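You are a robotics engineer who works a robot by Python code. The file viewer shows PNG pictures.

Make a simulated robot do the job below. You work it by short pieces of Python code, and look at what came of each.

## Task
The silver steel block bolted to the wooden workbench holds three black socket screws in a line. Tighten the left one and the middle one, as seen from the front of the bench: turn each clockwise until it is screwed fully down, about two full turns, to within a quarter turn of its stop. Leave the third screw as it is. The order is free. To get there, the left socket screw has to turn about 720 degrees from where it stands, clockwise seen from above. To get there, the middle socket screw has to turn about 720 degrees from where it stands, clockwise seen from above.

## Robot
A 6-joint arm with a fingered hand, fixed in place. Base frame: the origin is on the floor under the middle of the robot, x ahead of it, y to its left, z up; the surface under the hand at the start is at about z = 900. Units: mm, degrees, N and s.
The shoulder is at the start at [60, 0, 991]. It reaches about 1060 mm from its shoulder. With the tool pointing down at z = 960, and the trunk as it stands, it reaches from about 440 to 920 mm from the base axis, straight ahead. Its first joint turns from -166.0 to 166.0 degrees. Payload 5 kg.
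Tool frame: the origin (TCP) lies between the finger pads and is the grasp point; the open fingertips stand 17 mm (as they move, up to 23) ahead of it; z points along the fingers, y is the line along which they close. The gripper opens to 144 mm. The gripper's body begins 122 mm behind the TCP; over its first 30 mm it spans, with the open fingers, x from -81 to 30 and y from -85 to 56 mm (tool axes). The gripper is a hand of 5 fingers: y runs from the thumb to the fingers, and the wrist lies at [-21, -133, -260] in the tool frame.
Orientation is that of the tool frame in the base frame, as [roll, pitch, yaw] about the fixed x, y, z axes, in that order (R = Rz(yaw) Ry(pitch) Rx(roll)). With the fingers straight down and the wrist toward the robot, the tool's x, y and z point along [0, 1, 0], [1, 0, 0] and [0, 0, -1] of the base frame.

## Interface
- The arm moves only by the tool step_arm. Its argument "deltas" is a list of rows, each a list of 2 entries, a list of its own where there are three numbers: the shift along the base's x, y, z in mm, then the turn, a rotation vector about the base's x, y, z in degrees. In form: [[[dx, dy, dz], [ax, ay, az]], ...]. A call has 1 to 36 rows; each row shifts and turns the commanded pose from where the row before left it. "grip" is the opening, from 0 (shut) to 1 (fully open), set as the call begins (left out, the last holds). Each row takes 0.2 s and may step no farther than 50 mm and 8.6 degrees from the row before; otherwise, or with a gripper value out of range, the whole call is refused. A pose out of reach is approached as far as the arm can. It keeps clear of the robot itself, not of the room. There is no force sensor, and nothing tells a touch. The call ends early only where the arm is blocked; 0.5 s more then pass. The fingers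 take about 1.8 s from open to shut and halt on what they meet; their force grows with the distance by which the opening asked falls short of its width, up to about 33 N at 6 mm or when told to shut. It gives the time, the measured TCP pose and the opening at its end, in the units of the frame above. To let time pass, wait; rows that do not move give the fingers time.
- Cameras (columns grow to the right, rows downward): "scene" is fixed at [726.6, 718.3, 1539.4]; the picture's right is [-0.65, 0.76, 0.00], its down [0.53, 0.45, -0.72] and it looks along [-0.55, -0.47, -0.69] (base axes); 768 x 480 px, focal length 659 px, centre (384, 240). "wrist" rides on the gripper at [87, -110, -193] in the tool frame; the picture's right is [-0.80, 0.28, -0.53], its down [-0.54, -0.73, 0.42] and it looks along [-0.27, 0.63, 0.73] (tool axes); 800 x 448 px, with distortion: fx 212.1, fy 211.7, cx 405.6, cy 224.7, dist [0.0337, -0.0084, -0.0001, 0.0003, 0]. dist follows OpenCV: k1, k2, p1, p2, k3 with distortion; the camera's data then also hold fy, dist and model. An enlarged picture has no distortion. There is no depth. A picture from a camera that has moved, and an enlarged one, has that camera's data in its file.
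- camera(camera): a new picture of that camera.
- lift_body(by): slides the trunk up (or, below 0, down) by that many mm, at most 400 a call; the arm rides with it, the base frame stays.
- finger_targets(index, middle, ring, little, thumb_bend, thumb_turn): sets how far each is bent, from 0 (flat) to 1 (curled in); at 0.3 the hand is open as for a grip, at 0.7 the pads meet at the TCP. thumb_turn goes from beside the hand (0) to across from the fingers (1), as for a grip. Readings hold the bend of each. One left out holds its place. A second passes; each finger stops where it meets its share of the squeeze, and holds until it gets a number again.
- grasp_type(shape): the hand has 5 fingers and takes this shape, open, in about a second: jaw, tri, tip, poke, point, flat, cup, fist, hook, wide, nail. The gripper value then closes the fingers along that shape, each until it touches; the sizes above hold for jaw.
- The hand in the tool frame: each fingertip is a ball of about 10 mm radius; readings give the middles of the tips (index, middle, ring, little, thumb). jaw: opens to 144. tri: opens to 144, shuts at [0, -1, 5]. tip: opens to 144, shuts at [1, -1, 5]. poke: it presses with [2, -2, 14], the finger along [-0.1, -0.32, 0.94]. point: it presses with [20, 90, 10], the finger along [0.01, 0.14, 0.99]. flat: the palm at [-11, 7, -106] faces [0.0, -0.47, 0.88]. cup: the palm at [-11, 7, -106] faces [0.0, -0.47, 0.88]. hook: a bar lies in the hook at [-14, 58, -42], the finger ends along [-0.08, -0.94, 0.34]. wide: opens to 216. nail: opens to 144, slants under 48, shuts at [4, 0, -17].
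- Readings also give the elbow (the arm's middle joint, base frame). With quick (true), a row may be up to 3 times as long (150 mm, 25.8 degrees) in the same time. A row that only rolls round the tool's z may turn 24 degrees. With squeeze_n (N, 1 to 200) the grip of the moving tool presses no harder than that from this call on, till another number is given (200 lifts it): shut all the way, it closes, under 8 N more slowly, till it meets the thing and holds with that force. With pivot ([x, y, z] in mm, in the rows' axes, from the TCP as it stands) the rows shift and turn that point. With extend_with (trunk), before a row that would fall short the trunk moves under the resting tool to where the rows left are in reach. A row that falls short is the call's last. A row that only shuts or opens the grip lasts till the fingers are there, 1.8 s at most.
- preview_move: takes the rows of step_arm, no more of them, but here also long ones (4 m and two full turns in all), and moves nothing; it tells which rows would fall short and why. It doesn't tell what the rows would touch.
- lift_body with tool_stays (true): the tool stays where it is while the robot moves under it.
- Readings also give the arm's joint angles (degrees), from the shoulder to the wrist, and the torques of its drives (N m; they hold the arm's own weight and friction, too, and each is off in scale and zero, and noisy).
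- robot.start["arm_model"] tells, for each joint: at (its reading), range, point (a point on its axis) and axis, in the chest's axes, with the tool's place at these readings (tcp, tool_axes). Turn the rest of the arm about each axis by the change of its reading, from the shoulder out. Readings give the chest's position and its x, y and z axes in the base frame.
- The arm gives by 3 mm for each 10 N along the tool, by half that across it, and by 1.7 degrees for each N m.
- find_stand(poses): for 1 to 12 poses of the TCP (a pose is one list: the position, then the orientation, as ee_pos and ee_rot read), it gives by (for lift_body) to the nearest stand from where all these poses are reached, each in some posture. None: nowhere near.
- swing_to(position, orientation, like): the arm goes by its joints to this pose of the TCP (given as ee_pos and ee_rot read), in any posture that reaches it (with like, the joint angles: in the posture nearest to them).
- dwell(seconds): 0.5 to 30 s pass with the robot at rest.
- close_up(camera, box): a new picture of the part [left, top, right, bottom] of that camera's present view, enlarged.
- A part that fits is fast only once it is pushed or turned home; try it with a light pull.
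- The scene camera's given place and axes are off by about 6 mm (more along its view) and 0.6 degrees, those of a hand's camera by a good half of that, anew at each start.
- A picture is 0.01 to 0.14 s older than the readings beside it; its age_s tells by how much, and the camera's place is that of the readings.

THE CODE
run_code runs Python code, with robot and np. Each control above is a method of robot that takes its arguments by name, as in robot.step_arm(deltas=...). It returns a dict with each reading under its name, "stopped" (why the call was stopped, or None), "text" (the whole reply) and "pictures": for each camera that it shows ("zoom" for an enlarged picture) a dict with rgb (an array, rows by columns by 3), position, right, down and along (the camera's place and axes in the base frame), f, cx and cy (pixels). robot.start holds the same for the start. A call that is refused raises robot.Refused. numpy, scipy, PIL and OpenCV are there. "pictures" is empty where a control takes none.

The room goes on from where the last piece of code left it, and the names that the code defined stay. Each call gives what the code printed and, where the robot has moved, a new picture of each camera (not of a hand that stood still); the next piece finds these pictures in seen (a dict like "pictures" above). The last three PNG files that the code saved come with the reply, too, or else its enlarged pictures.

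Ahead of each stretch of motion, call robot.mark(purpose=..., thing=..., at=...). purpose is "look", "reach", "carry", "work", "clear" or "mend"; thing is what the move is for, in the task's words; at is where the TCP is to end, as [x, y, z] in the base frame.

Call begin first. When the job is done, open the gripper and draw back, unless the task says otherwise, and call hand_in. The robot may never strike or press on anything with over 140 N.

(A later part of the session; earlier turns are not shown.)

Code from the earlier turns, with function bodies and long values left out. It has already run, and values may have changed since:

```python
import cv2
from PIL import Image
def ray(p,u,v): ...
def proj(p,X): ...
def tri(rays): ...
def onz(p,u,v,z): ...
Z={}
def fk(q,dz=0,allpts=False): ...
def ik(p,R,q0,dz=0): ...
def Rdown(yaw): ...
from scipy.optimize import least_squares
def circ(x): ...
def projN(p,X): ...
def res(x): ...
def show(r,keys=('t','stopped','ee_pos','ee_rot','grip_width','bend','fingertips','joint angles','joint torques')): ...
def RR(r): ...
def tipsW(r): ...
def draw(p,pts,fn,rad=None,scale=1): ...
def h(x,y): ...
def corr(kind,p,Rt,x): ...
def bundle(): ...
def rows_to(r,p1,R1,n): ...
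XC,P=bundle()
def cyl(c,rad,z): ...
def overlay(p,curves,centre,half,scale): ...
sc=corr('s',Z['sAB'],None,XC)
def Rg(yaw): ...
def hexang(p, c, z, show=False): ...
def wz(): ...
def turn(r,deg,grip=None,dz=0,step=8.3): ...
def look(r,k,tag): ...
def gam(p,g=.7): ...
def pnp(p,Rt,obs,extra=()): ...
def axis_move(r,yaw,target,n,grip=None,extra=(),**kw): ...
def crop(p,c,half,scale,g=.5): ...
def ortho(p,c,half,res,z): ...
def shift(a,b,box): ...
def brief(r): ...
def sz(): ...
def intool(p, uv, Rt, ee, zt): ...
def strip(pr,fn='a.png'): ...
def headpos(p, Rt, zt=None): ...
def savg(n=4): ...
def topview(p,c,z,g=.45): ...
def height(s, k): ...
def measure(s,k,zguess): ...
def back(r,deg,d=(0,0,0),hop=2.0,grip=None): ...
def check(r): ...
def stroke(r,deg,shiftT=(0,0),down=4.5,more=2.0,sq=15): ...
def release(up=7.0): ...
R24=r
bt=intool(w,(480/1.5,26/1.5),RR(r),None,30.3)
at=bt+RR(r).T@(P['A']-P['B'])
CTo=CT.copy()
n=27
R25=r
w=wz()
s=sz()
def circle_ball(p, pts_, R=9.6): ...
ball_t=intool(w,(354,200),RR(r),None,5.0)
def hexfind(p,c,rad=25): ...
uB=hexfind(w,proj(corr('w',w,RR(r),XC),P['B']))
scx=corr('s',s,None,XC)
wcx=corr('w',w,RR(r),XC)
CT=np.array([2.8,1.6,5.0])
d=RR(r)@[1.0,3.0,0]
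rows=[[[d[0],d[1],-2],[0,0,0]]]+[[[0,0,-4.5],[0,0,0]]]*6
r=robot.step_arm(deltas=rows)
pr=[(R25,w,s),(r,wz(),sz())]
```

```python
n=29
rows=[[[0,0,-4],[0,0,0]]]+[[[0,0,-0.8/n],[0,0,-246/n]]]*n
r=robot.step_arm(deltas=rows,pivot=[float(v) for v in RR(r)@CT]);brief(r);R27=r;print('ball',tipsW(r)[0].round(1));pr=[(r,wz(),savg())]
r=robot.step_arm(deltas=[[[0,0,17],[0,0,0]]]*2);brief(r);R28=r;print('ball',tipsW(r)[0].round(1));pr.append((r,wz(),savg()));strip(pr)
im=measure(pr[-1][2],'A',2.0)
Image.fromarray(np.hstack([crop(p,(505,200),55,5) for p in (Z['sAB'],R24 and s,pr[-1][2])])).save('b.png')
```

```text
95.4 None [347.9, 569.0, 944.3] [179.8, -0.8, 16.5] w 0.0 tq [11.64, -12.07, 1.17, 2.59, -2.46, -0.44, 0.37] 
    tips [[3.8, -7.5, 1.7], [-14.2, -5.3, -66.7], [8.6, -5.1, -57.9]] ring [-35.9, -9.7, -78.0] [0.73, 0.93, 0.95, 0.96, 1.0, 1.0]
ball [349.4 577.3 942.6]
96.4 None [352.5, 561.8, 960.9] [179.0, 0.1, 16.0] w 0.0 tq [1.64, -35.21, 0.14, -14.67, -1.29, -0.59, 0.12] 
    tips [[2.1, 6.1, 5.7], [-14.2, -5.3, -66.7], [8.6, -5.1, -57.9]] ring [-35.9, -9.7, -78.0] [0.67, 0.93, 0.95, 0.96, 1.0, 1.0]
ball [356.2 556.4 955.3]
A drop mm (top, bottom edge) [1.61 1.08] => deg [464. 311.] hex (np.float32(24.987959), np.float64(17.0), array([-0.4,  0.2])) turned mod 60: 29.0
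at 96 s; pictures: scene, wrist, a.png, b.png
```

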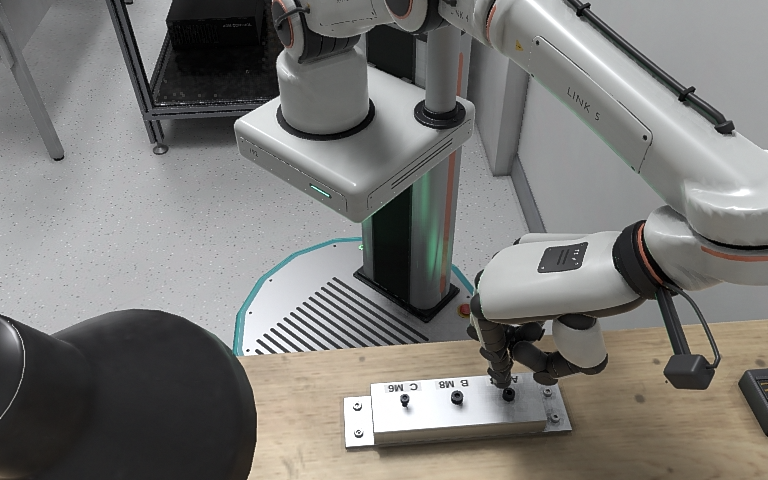

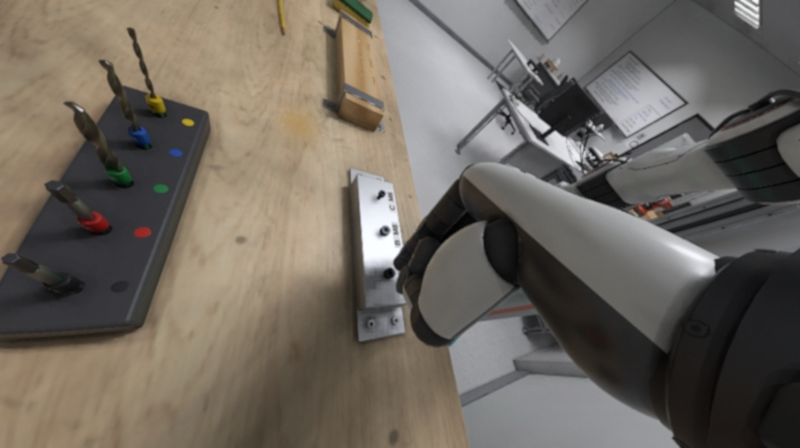

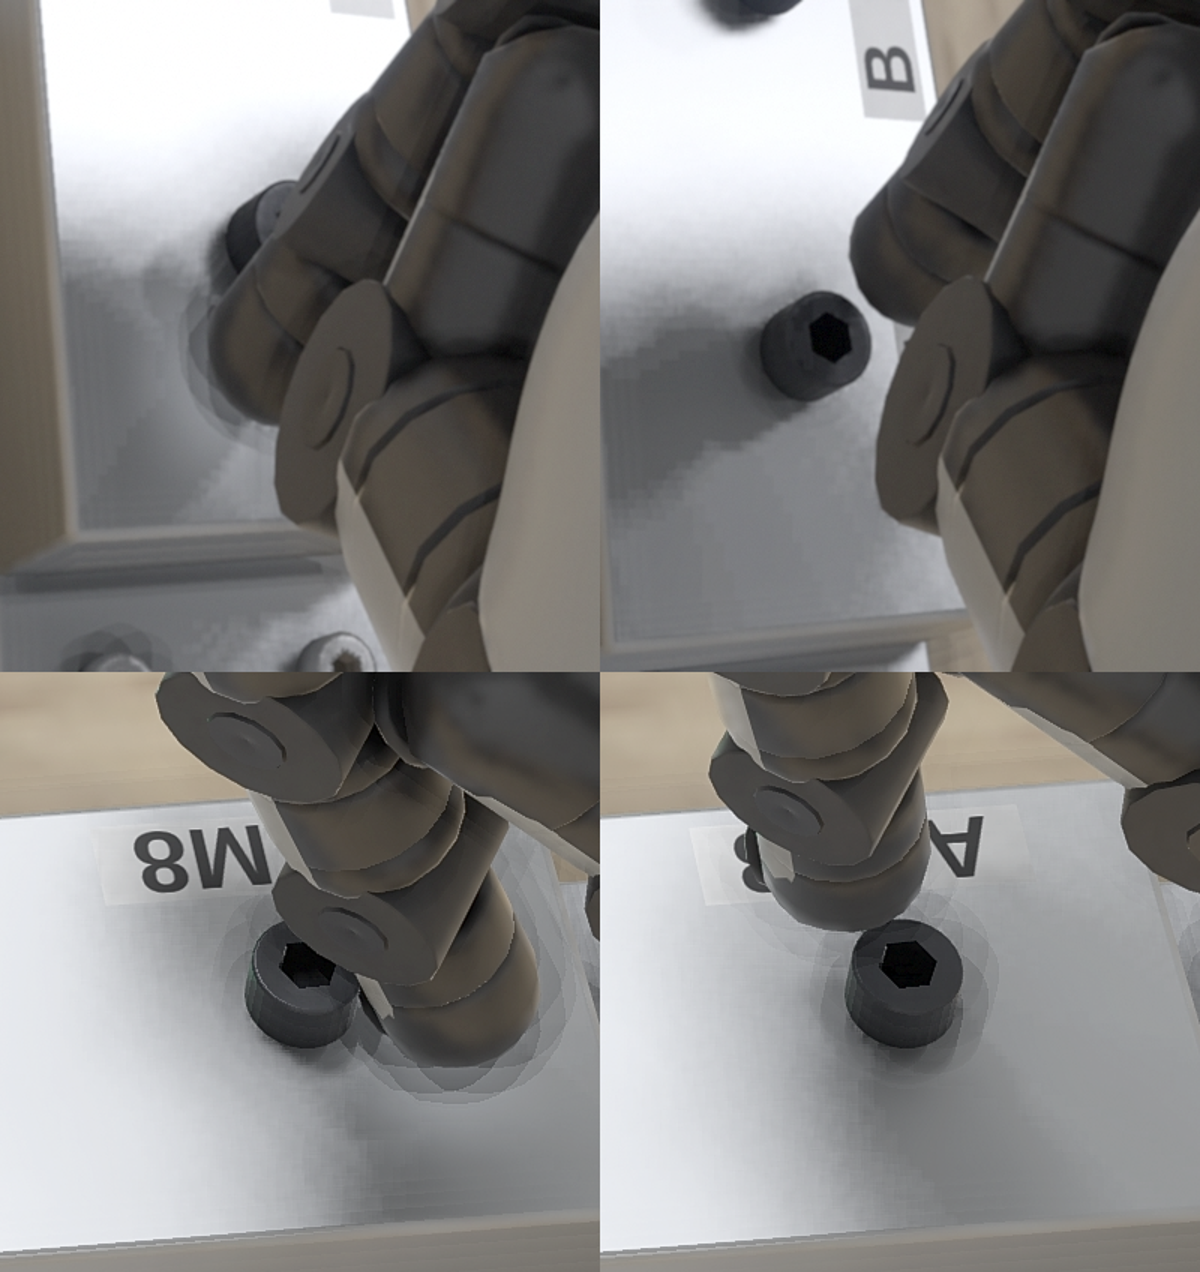

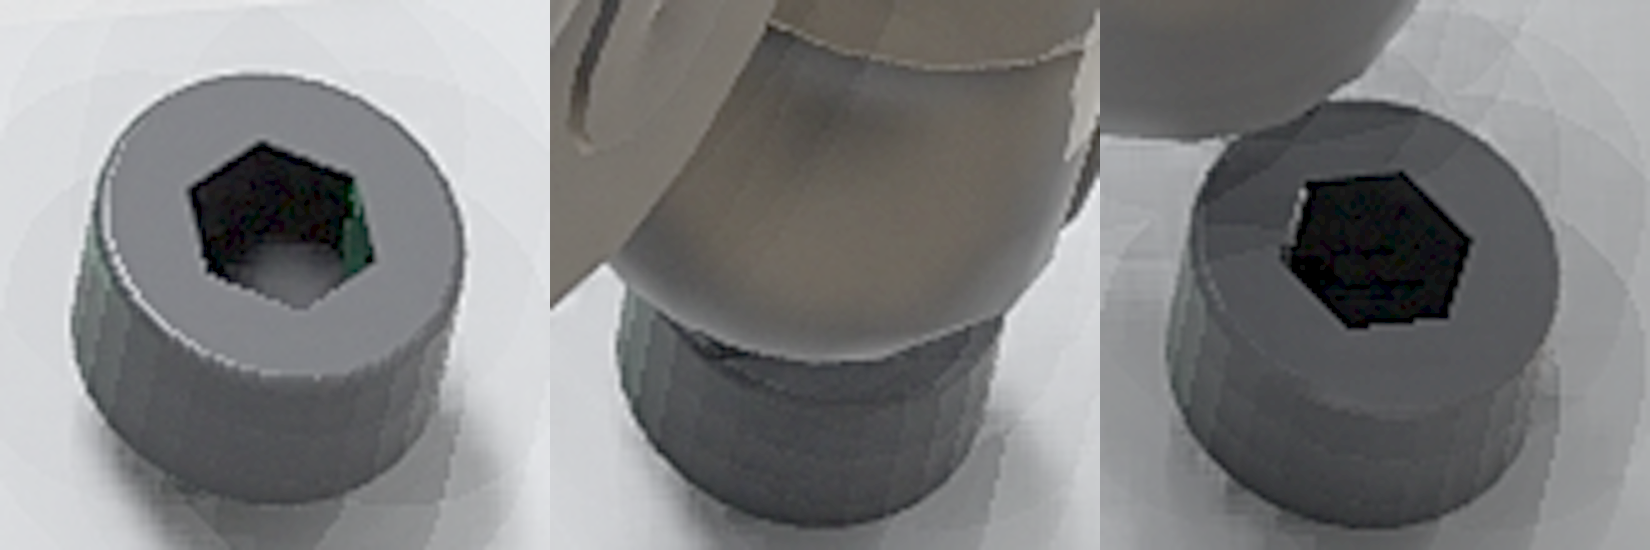

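```python
from scipy.optimize import minimize
from scipy.ndimage import map_coordinates as mc
def hexfit(s,k,a0,z0):
    p=corr('s',s,None,XC);G=cv2.GaussianBlur(np.sqrt(s['rgb'].astype(np.float32).mean(2)),(0,0),.6)
    ss=np.linspace(-1.3,1.3,14);tt=np.arange(-.8,.801,.02)
    c=P[k][:2].copy();a=a0;z=P[k][2]-z0
    for it in range(4):
        n=np.radians(a+30+60*np.arange(6));N=np.c_[np.cos(n),np.sin(n)];T=np.c_[-N[:,1],N[:,0]]
        A=[];b=[];wt=[]
        for i in range(6):
            for s_ in ss:
                Q=c+np.outer(3+tt,N[i])+s_*T[i];U=projN(p,np.c_[Q,np.full(len(Q),z)])
                v=mc(G,[U[:,1],U[:,0]],order=3);g=np.gradient(v);j=g.argmax();sl=slice(max(j-8,0),j+9);e=(g[sl].clip(0)*tt[sl]).sum()/max(g[sl].clip(0).sum(),1e-6)
                A.append([N[i,0],N[i,1],-s_,1]);b.append(e);wt.append(min(g[j],.12))
        A=np.array(A);b=np.array(b);wt=np.array(wt)
        o=least_squares(lambda x:(A@x-b)*wt/.12,np.zeros(4),loss='cauchy',f_scale=.05).x
        c+=o[:2];a+=np.degrees(o[2])
    return a%60,proj(p,np.r_[c,z]),3+o[3]
REF={k:hexfit(Z['sAB'],k,46,0) for k in 'AB'};print(REF)
def total(s,k,z0):
    b,_=hexang(corr('s',s,None,XC),P[k],P[k][2]-z0)
    a,u,rad=hexfit(s,k,b[1],z0);dv=proj(sc,P[k]-[0,0,1])-proj(sc,P[k]);du=u-REF[k][1]
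    drop=du@dv/(dv@dv);side=np.cross(dv,du)/np.linalg.norm(dv);m=(REF[k][0]-a)%60;deg=drop/1.25*360
    best=m+60*round((deg-m)/60)
    print(k,'drop %.3f mm = %.0f deg; hex says %.1f (mod 60) -> %.0f; side %.2f px, r %.2f'%(drop,deg,m,best,side,rad));return best
S28=pr[-1][2]
total(Z['s11'],'A',0);total(Z['s17'],'A',.6);total(S28,'A',1.5);total(S28,'B',0)
```

```text
{'A': (np.float64(45.275060950640054), array([505.82886143, 189.65806101]), np.float64(2.9620136120877847)), 'B': (np.float64(45.53947673629759), array([193.48394005, 212.68087075]), np.float64(2.966796540151758))}
A drop 0.024 mm = 7 deg; hex says 4.6 (mod 60) -> 5; side -0.06 px, r 2.97
A drop 0.617 mm = 178 deg; hex says 0.7 (mod 60) -> 181; side -0.03 px, r 2.98
A drop 1.552 mm = 447 deg; hex says 28.6 (mod 60) -> 449; side -0.06 px, r 2.98
B drop 0.016 mm = 4 deg; hex says 60.0 (mod 60) -> -0; side -0.03 px, r 2.96
at 96 s; pictures: none, as the robot has not moved
```

```python
robot.mark(purpose='mend',thing='left socket screw',at=[355,562,960])
r=robot.step_arm(deltas=[[[0,0,7],[0,0,8.5]]]*2,pivot=[float(v) for v in RR(r)@CT]);brief(r)
r=robot.grasp_type(shape='tip');brief(r)
CTo=CT.copy();CT=np.array([1.2,-2.2,6.])
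d=RR(r)@(CTo-CT)+[0.7,0,0]
n=27
rows=[[[d[0]/n,d[1]/n,0 if i<n-6 else -13/6],[0,0,229/n]] for i in range(n)]
r=robot.step_arm(deltas=rows,pivot=[float(v) for v in RR(r)@CT],grip=0.0,squeeze_n=20);brief(r);R29=r
w=wz();s=sz();strip([(r,w,s)])
uB=hexfind(w,proj(corr('w',w,RR(r),XC),P['B']));print(uB,'A in tool',(intool(w,uB,RR(r),None,19.5)+RR(r).T@(P['A']-P['B'])).round(1),'by reading',(RR(r).T@(np.array([357,562,940])-r['ee_pos'])).round(1))
```

```text
97.3 None [352.5, 561.1, 975.5] [178.9, 0.4, 33.0] w 0.0 tq [1.22, -33.29, 1.22, -14.98, -1.44, -0.42, 0.28] 
    tips [[2.8, 0.1, 4.9], [-14.2, -5.3, -66.7], [8.6, -5.1, -57.9]] ring [-35.9, -9.7, -78.0] [0.71, 0.93, 0.95, 0.96, 1.0, 1.0]
98.2 None [352.2, 561.0, 975.7] [179.0, 0.2, 32.8] w 133.5 tq [1.62, -33.45, 0.29, -16.47, -1.4, -0.36, 0.18] 
    tips [[-0.7, 74.0, 6.2], [-14.2, -5.3, -66.7], [0.2, -79.6, 3.6]] ring [-35.9, -9.7, -78.0] [0.33, 0.93, 0.95, 0.96, 0.3, 0.97]
105.2 None [356.7, 561.1, 962.6] [178.8, -0.1, -98.1] w 0.2 tq [1.65, -35.29, 0.81, -15.47, 1.23, 1.68, 0.09] 
    tips [[1.8, 4.9, 6.0], [-13.1, -1.9, -82.7], [0.0, -8.8, 3.7]] ring [-35.5, -5.6, -92.0] [0.7, 1.0, 1.0, 1.0, 0.7, 1.0]
(np.int64(80), np.int64(371)) A in tool [-0.3 -0.4 20.4] by reading [-1.  -0.6 22.6]
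at 105 s; pictures: scene, wrist, a.png
```

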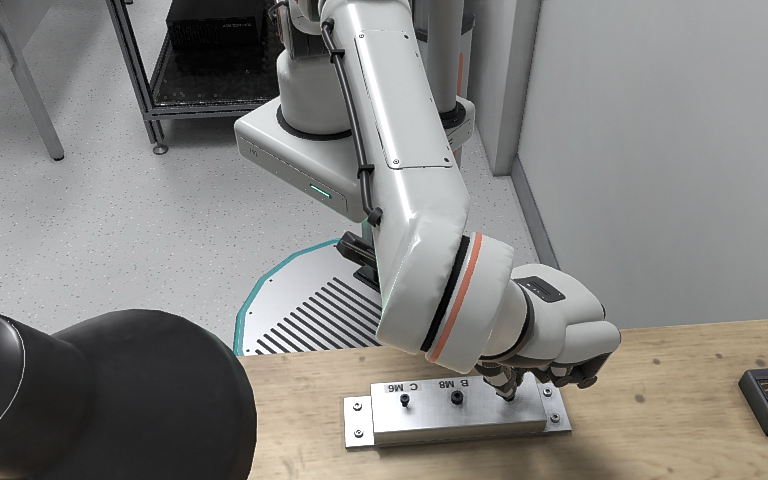

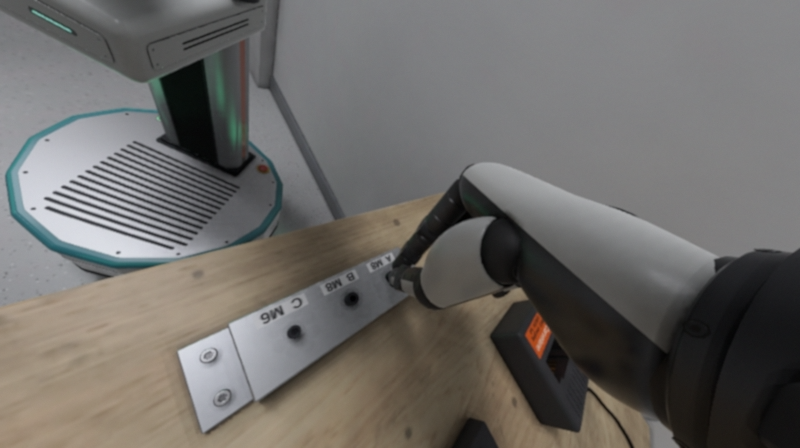

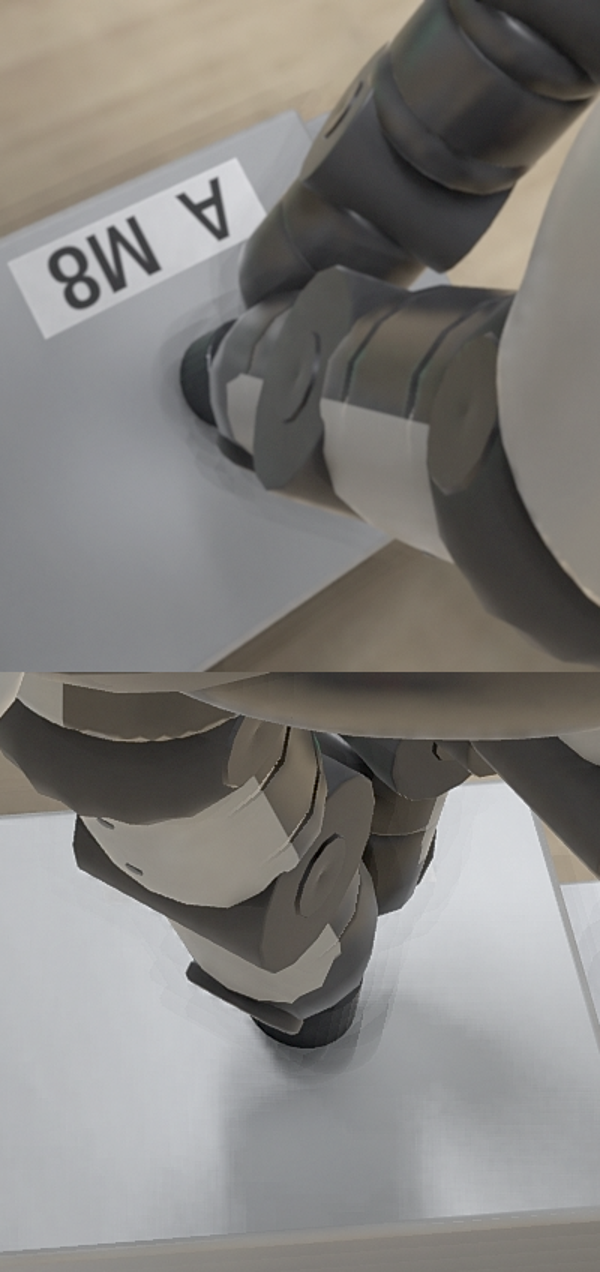

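```python
def press_turn(r,deg,shiftT,down,drift=(0,0),sink=0.7,nd=5):
    d=RR(r)@[shiftT[0],shiftT[1],0]
    n=int(np.ceil(abs(deg)/8.55));assert n+nd+1<=36
    rows=[[[d[0],d[1],-4],[0,0,0]]]+[[[0,0,-(down-4)/nd],[0,0,0]]]*nd+[[[drift[0]/n,drift[1]/n,-sink/n],[0,0,deg/n]]]*n
    return robot.step_arm(deltas=rows,pivot=[float(v) for v in RR(r)@CT])
robot.mark(purpose='work',thing='left socket screw',at=[356,559,949])
# commanded z is 960.5 here
r=press_turn(r,-247,(-2.2,1.8),27.0,drift=(1.6,-1.8));brief(r);R30=r;pr=[(r,wz(),savg())];print(tipsW(r)[[0,4]].round(1))
r=robot.step_arm(deltas=[[[0,0,14],[0,0,0]]]*2);brief(r);R31=r;pr.append((r,wz(),savg()));strip(pr);print(tipsW(r)[[0,4]].round(1))
Image.fromarray(np.hstack([crop(p,(505,200),55,5) for p in (S28,pr[0][2],pr[-1][2])])).save('b.png')
```

```text
112.9 None [363.7, 556.0, 945.5] [179.1, -0.8, 14.7] w 0.2 tq [-4.58, -21.59, 1.16, -8.17, 2.72, 1.31, -1.09] 
    tips [[6.5, -6.2, 1.9], [-13.1, -1.9, -82.7], [-9.0, 4.9, -2.3]] ring [-35.5, -5.6, -92.0] [0.73, 1.0, 1.0, 1.0, 0.74, 1.0]
[[368.4 563.6 943.6]
 [356.2 549.  947.8]]
113.9 None [358.4, 558.4, 964.0] [179.0, 0.2, 14.9] w 0.2 tq [0.99, -35.16, 1.11, -15.21, -1.22, -0.34, 0.06] 
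    tips [[4.7, -7.1, 2.4], [-13.1, -1.9, -82.7], [-8.8, 4.5, -2.4]] ring [-35.5, -5.6, -92.0] [0.73, 1.0, 1.0, 1.0, 0.73, 1.0]
[[361.1 566.4 961.5]
 [351.1 551.8 966.5]]
at 114 s; pictures: scene, wrist, a.png, b.png
```

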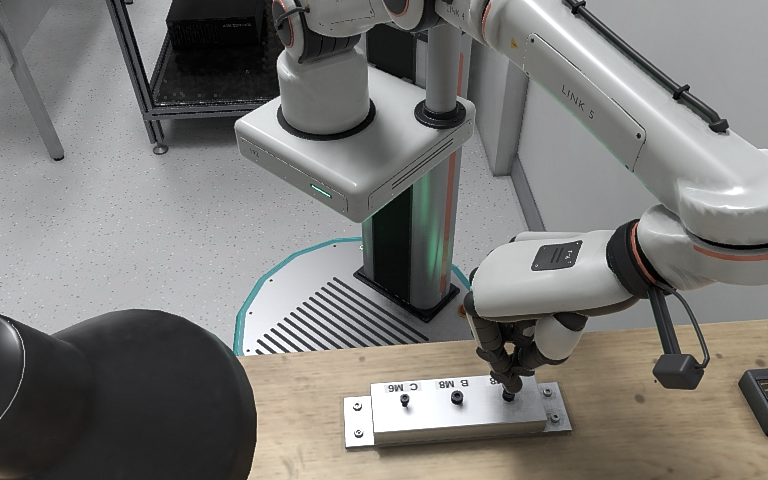

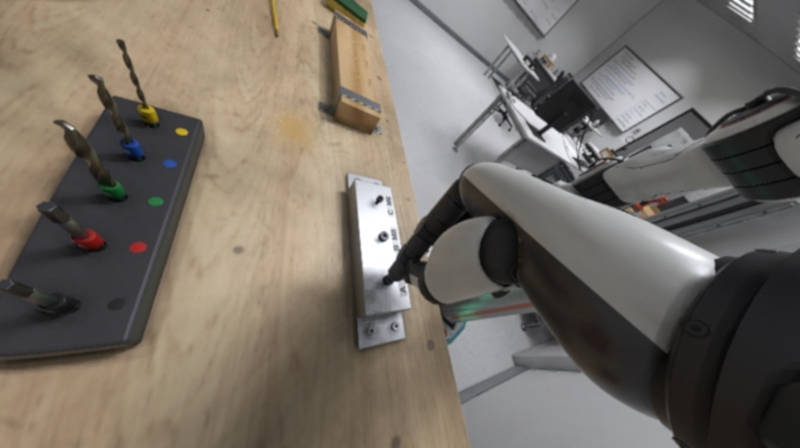

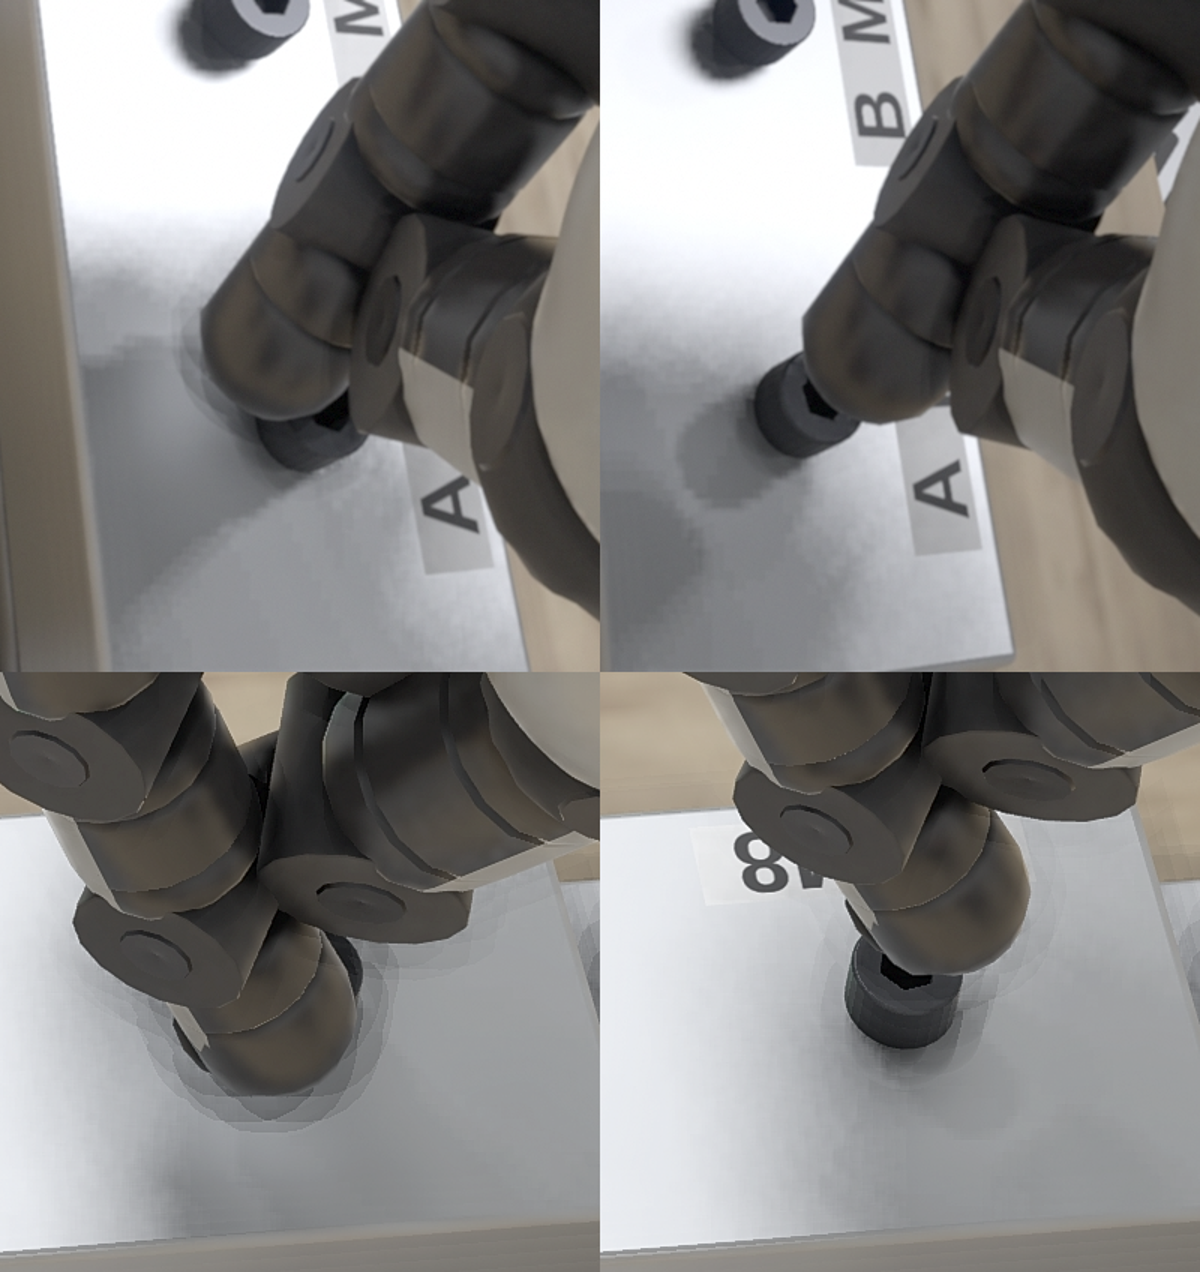

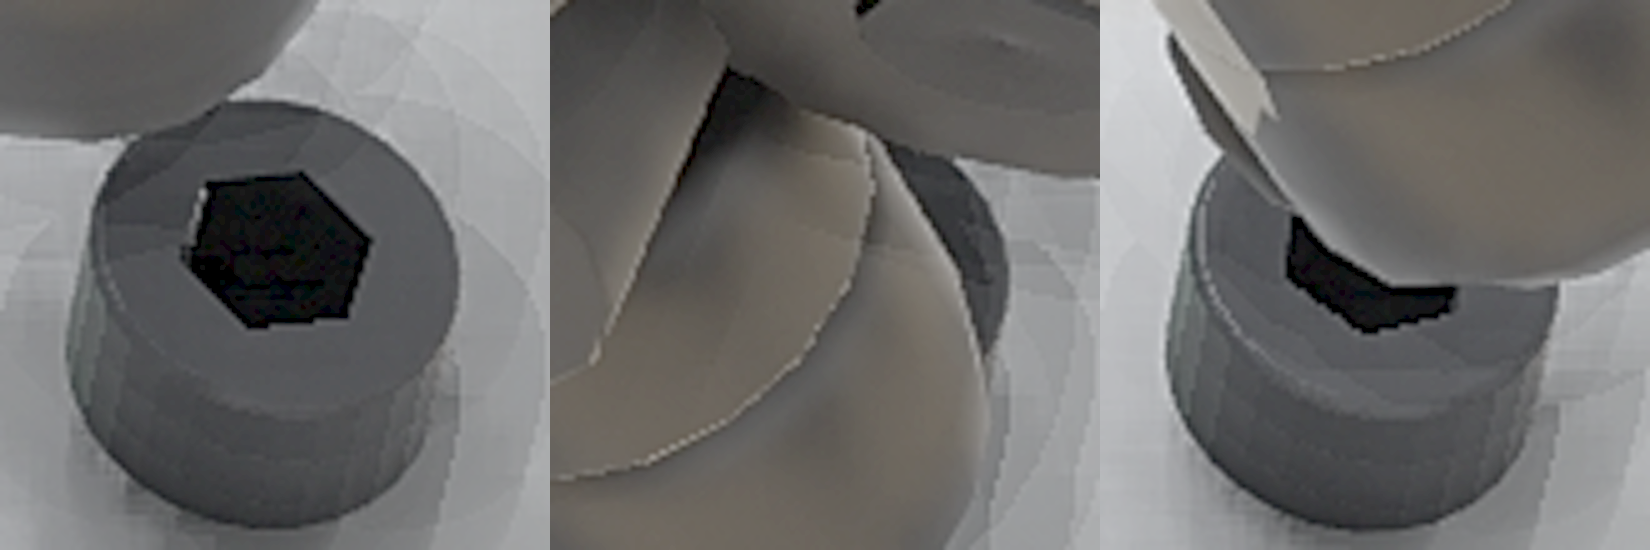

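```python
robot.mark(purpose='mend',thing='left socket screw',at=[358,560,972])
r=robot.step_arm(deltas=[[[0,0,4.5],[0,0,8.5]]]*2,pivot=[float(v) for v in RR(r)@CT]);brief(r)
r=robot.finger_targets(index=0.68,middle=0.68,thumb_bend=0.62);brief(r);print(r['fingertips']);R32=r
w=wz();s=savg();strip([(r,w,s)]);total(s,'A',1.7)
draw(gam(corr('w',w,RR(r),XC)),list(tipsW(r)[[0,1,4]]),'b.png',10,scale=1.5)
```

```text
115.4 None [360.0, 558.0, 972.8] [179.0, 0.2, 31.6] w 0.2 tq [1.88, -33.53, 0.74, -15.72, -1.5, -0.25, 0.16] 
    tips [[6.4, -6.4, 1.9], [-13.1, -1.9, -82.7], [-8.7, 5.4, -1.9]] ring [-35.5, -5.6, -92.0] [0.73, 1.0, 1.0, 1.0, 0.73, 1.0]
116.7 None [359.9, 556.1, 972.3] [179.0, 0.2, 31.6] w 11.6 tq [1.69, -32.73, 0.92, -14.65, -1.35, -0.22, 0.11] 
    tips [[6.8, -0.9, 0.7], [-12.8, -2.3, -63.5], [-4.4, -24.8, 3.8]] ring [-35.5, -5.6, -92.0] [0.73, 0.91, 1.0, 1.0, 0.62, 1.0]
[[6.8, -0.9, 0.7], [-12.8, -2.3, -63.5], [-35.5, -5.6, -92.0], [-51.5, -9.1, -99.8], [-4.4, -24.8, 3.8]]
A drop 1.720 mm = 495 deg; hex says 18.5 (mod 60) -> 498; side 0.07 px, r 2.95
at 117 s; pictures: scene, wrist, a.png, b.png
```

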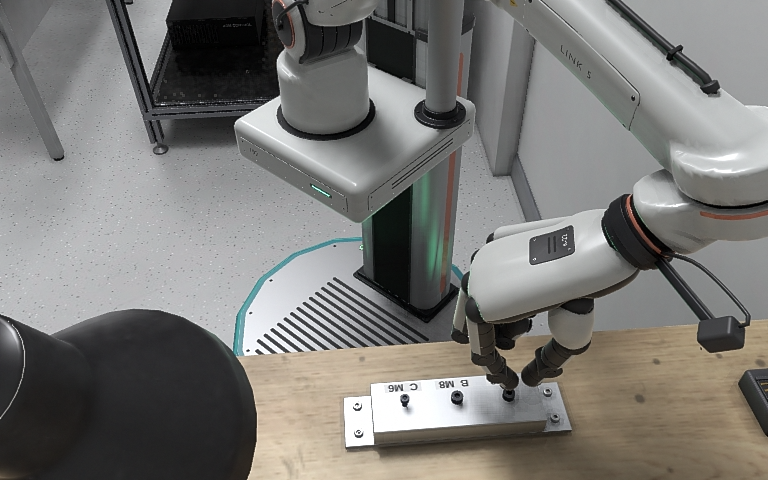

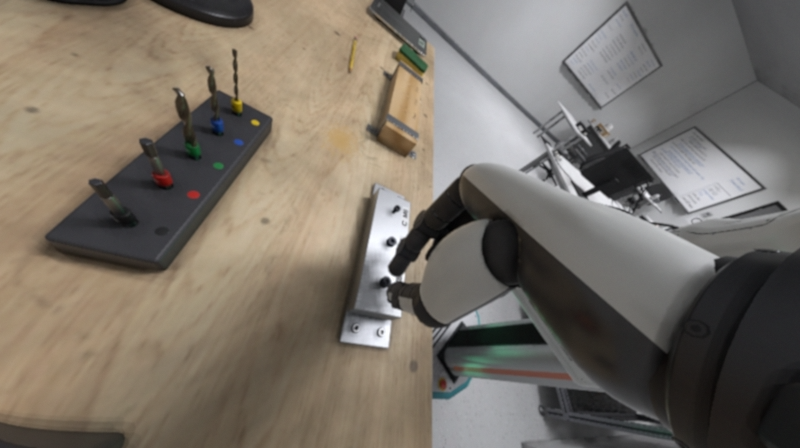

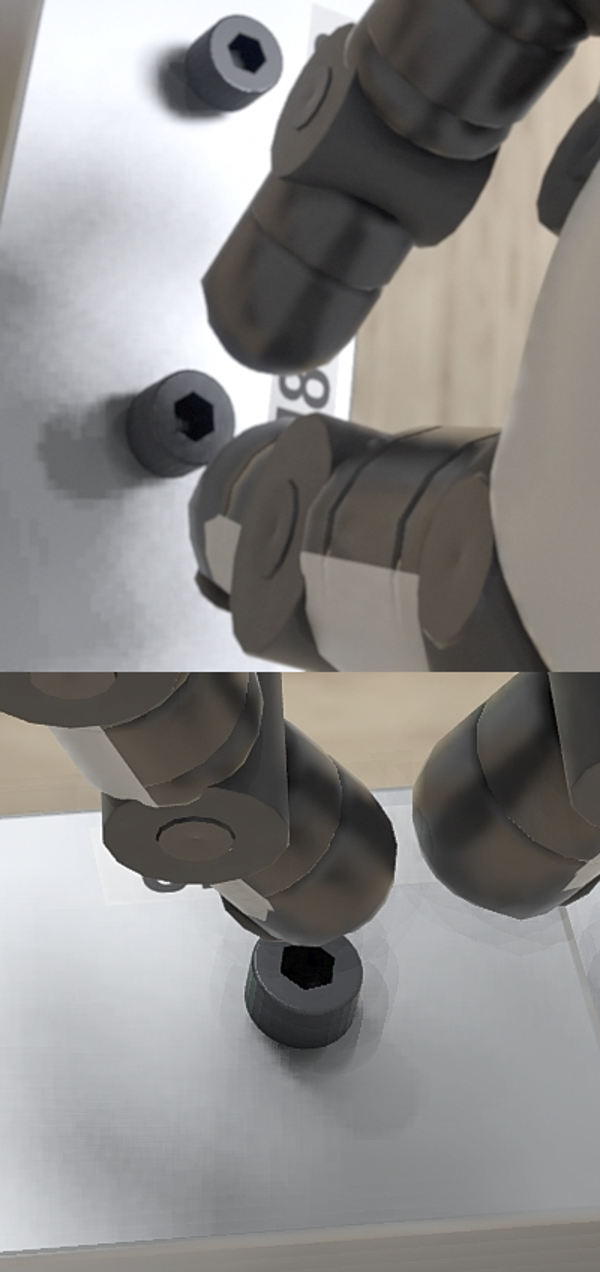

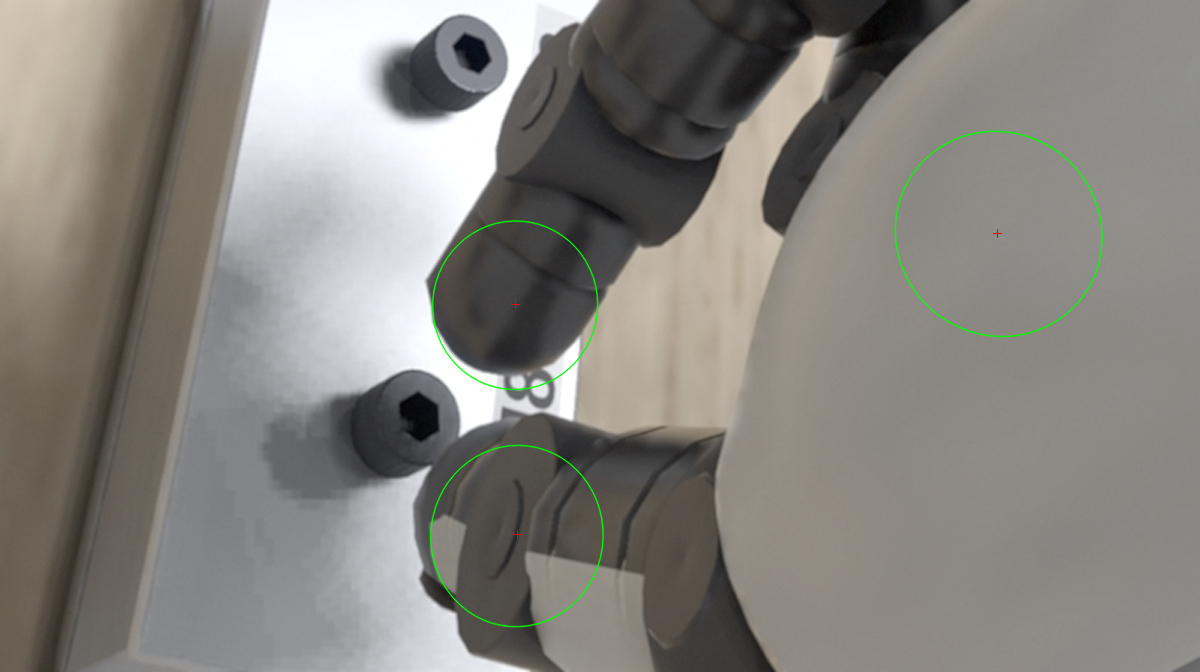

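```python
r=robot.finger_targets(index=0.68,middle=0.68);brief(r);print(r['fingertips']);R33=r
w=wz();s=sz();strip([(r,w,s)])
draw(gam(corr('w',w,RR(r),XC)),list(tipsW(r)[[0,1,4]]),'b.png',10,scale=1.5)
```

```text
118.0 None [359.9, 556.1, 972.3] [179.0, 0.2, 31.6] w 25.8 tq [1.34, -32.48, 1.56, -14.33, -1.53, -0.36, 0.2] 
    tips [[9.2, 13.6, 5.1], [-12.4, -2.8, -47.8], [-3.8, -25.2, 3.6]] ring [-35.5, -5.6, -92.0] [0.69, 0.86, 1.0, 1.0, 0.62, 1.0]
[[9.2, 13.6, 5.1], [-12.4, -2.8, -47.8], [-35.5, -5.6, -92.0], [-51.5, -9.1, -99.8], [-3.8, -25.2, 3.6]]
at 118 s; pictures: scene, wrist, a.png, b.png
```

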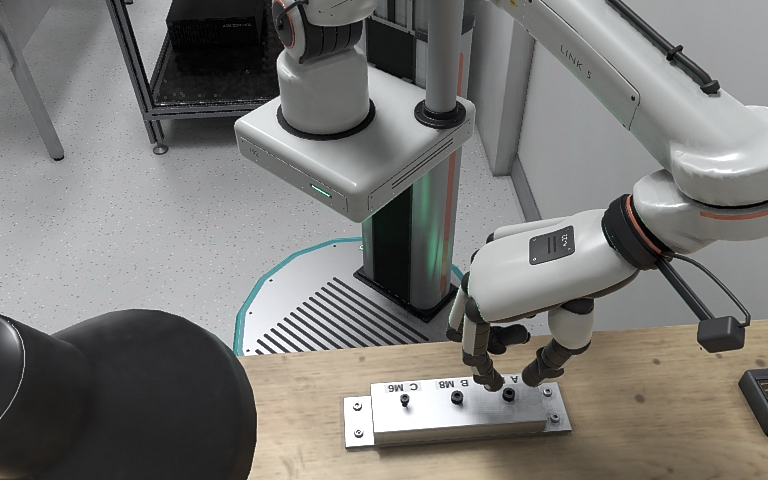

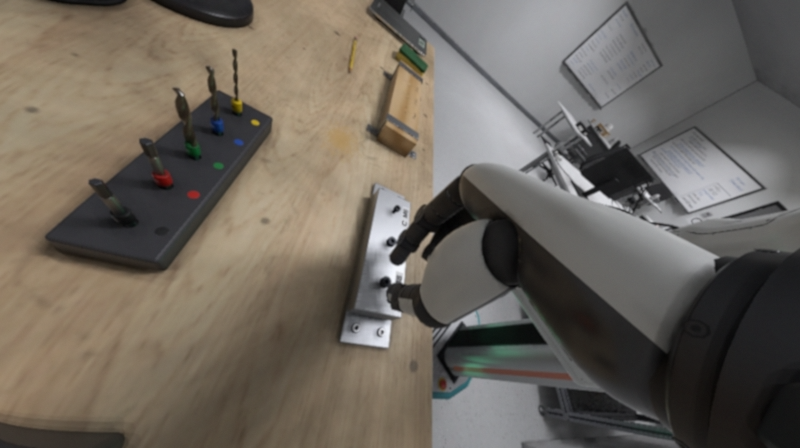

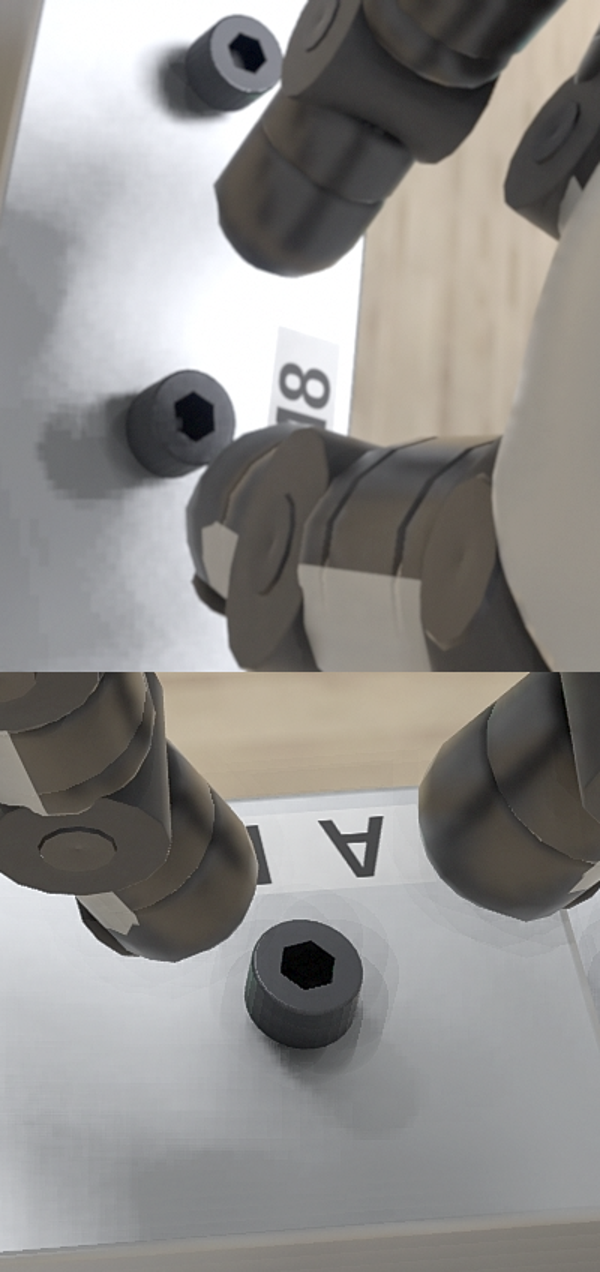

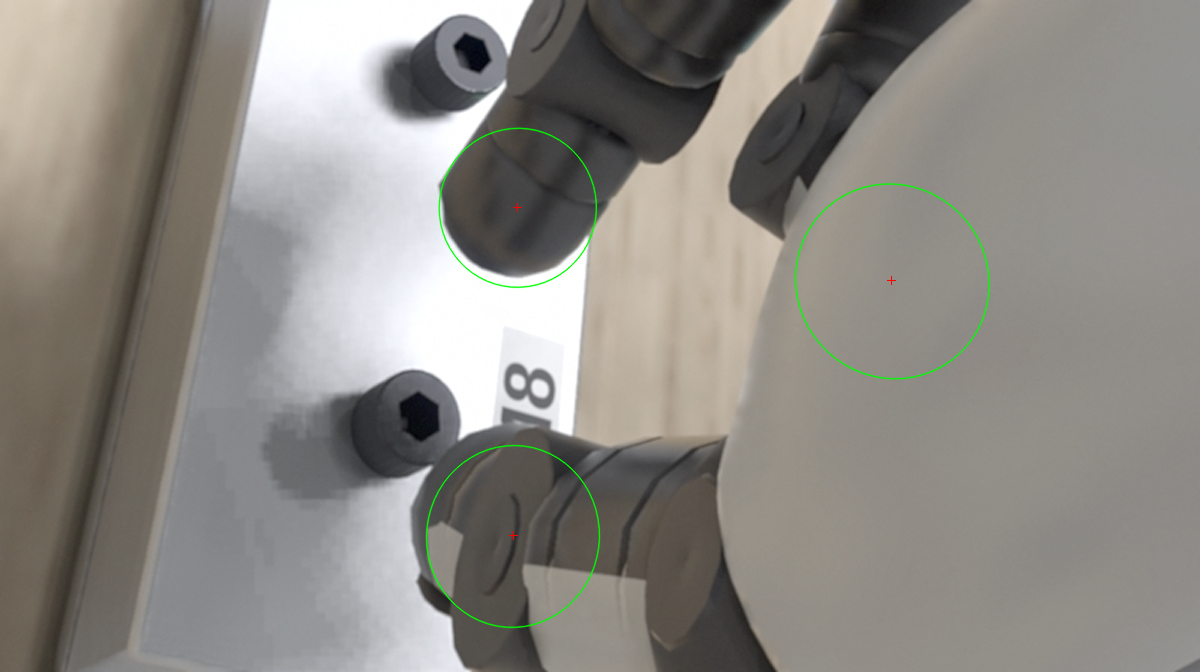

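```python
robot.mark(purpose='reach',thing='left socket screw',at=[358,558,966])
CTo=CT.copy();CT=np.array([-3.5,0.5,4.])
d=RR(r)@(CTo-CT)+[-1.5,1.0,0]
n=27
rows=[[[d[0]/n,d[1]/n,0 if i<n-3 else -2],[0,0,230.5/n]] for i in range(n)]
r=robot.step_arm(deltas=rows,pivot=[float(v) for v in RR(r)@CT]);brief(r);print(r['fingertips']);R34=r
w=wz();s=sz();strip([(r,w,s)])
```

```text
124.1 None [360.4, 556.9, 966.7] [179.2, 0.2, -97.5] w 25.8 tq [0.92, -34.22, 0.47, -14.75, 1.27, 1.72, 0.07] 
    tips [[9.2, 13.6, 5.1], [-14.9, 13.3, 6.4], [-3.8, -25.2, 3.6]] ring [-35.5, -5.6, -92.0] [0.69, 0.68, 1.0, 1.0, 0.62, 1.0]
[[9.2, 13.6, 5.1], [-14.9, 13.3, 6.4], [-35.5, -5.6, -92.0], [-51.5, -9.1, -99.8], [-3.8, -25.2, 3.6]]
at 124 s; pictures: scene, wrist, a.png
```

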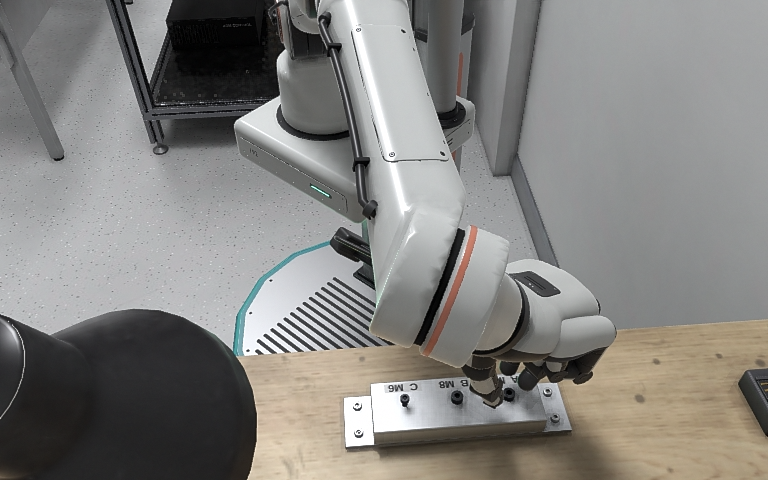

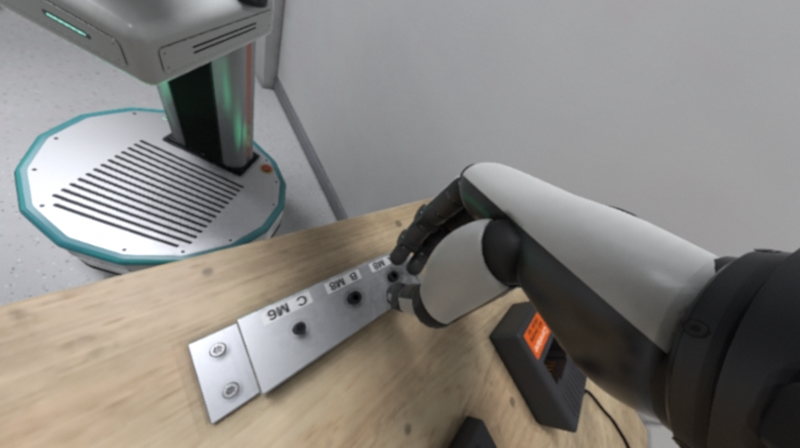

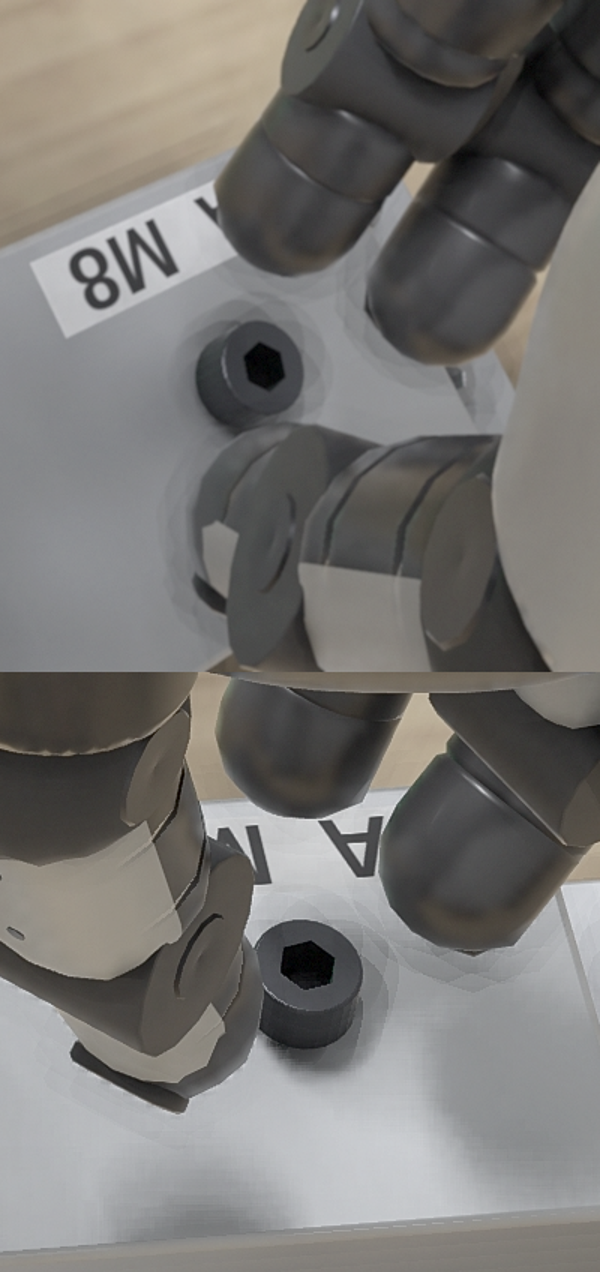

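```python
W34,S34=w,s
def rimfit(p,c0,R0,angs,sign=1):
    G=cv2.GaussianBlur(p['rgb'].astype(np.float32).mean(2),(0,0),.8);pts_=[]
    for a in np.radians(angs):
        rr=np.arange(R0-9,R0+9,.1);x=c0[0]+rr*np.cos(a);y=c0[1]+rr*np.sin(a)
        g=np.gradient(mc(G,[y,x],order=3));j=(sign*g).argmax();pts_.append((x[j],y[j]))
    return pts_
uA=hexfind(w,(326,244),10);print(uA)
scx=corr('s',s,None,XC);wcx=corr('w',w,RR(r),XC)
res_={}
for nm,cs,cw,angs_s,angs_w in (('idx',(497,45),(345,131),np.arange(60,200,8),np.arange(40,170,8)),('mid',(608,131),(447,190),np.arange(105,215,8),np.arange(40,130,8))):
    ps=rimfit(s,cs,53,angs_s);pw=rimfit(w,cw,51,angs_w)
    out=[]
    for cam,pp in((scx,ps),(wcx,pw)):
        D=np.array([ray(cam,*q)[1] for q in pp]);X0=tipsW(r)[0 if nm=='idx' else 1];dist=np.linalg.norm(X0-cam['position'])
        n,al=circle_ball(cam,pp);print(nm,'free radius',round(dist*np.sin(np.radians(al)),2))
        al=np.arcsin(9.6/dist);n0=(X0-cam['position'])/dist
        o=least_squares(lambda v:(np.arccos(np.clip(D@(v/np.linalg.norm(v)),-1,1))-al)*dist,n0,loss='soft_l1',f_scale=.1,x_scale=1e-3);out.append(o.x/np.linalg.norm(o.x))
    res_[nm]=out
# hand camera shifted so that it sees the sockets of A and B where they are
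A3=P['A']-[0,0,1.72]
def hexcentre(cam,p,X):
    b,_=hexang(cam,X,X[2]);return proj(cam,X+[b[2][0],b[2][1],0])
uA=hexcentre(wcx,w,A3);uB=hexcentre(wcx,w,P['B']);print(uA,uB)
def f(e):
    c=corr('s',wcx,None,np.r_[np.zeros(6),e,0,0,0]);rr_=list((proj(c,A3)-uA)*2)+list((proj(c,P['B'])-uB))
    for nm in res_:
        X,ee=tri([(scx['position'],res_[nm][0]),(c['position'],res_[nm][1])]);rr_.append(ee[0]*5)
    return np.r_[rr_,e/1.5]
e=least_squares(f,np.zeros(3)).x;print('camera shift',e.round(2),f(e).round(1))
for i,nm in enumerate(res_):
    X,ee=tri([(scx['position'],res_[nm][0]),(wcx['position']+e,res_[nm][1])]);print(nm,X.round(1),np.round(ee,2),'reading',tipsW(r)[i].round(1),'from head, tool axes',(RR(r).T@(X-A3)).round(1))
```

```text
(np.int64(325), np.int64(243))
idx free radius 9.68
idx free radius 10.43
mid free radius 9.52
mid free radius 8.41
[325.0719684  245.98695042] [ 93.69865831 372.59145816]
camera shift [ 1.71 -0.45 -0.77] [ 0.3 -0.5 -0.2  0.4  0.9  0.8  1.1 -0.3 -0.5]
idx [345.2 549.3 961.5] [0.18 0.18] reading [345.6 549.6 961.8] from head, tool axes [ 13.2  11.  -21.9]
mid [348.1 573.2 961.5] [0.16 0.16] reading [349.1 573.4 960.5] from head, tool axes [-10.9  11.3 -21.8]
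at 124 s; pictures: none, as the robot has not moved
```

```python
r=robot.finger_targets(index=0.72,middle=0.72,thumb_bend=0.725);brief(r)
if r['bend'][4]<0.70:
    r=robot.dwell(seconds=1.0);brief(r)
R35=r;w=wz();s=sz();strip([(r,w,s)])
draw(gam(corr('w',w,RR(r),XC)),list(tipsW(r)[[0,1,4]]),'b.png',10,scale=1.5)
```

```text
125.4 None [359.2, 557.6, 965.7] [179.2, 0.1, -97.6] w 3.5 tq [1.55, -34.96, 1.04, -15.31, 1.24, 1.79, 0.11] 
    tips [[7.8, 5.7, 2.8], [-14.7, 4.5, 0.9], [-1.7, -9.9, 2.7]] ring [-35.5, -5.6, -92.0] [0.72, 0.72, 1.0, 1.0, 0.69, 1.0]
126.4 None [359.2, 557.6, 965.7] [179.2, 0.1, -97.6] w 3.2 tq [0.73, -34.3, 0.96, -15.78, 1.18, 1.71, 0.02] 
    tips [[7.8, 5.7, 2.8], [-14.7, 4.5, 0.9], [-1.7, -9.9, 2.7]] ring [-35.5, -5.6, -92.0] [0.72, 0.72, 1.0, 1.0, 0.69, 1.0]
at 126 s; pictures: scene, wrist, a.png, b.png
```

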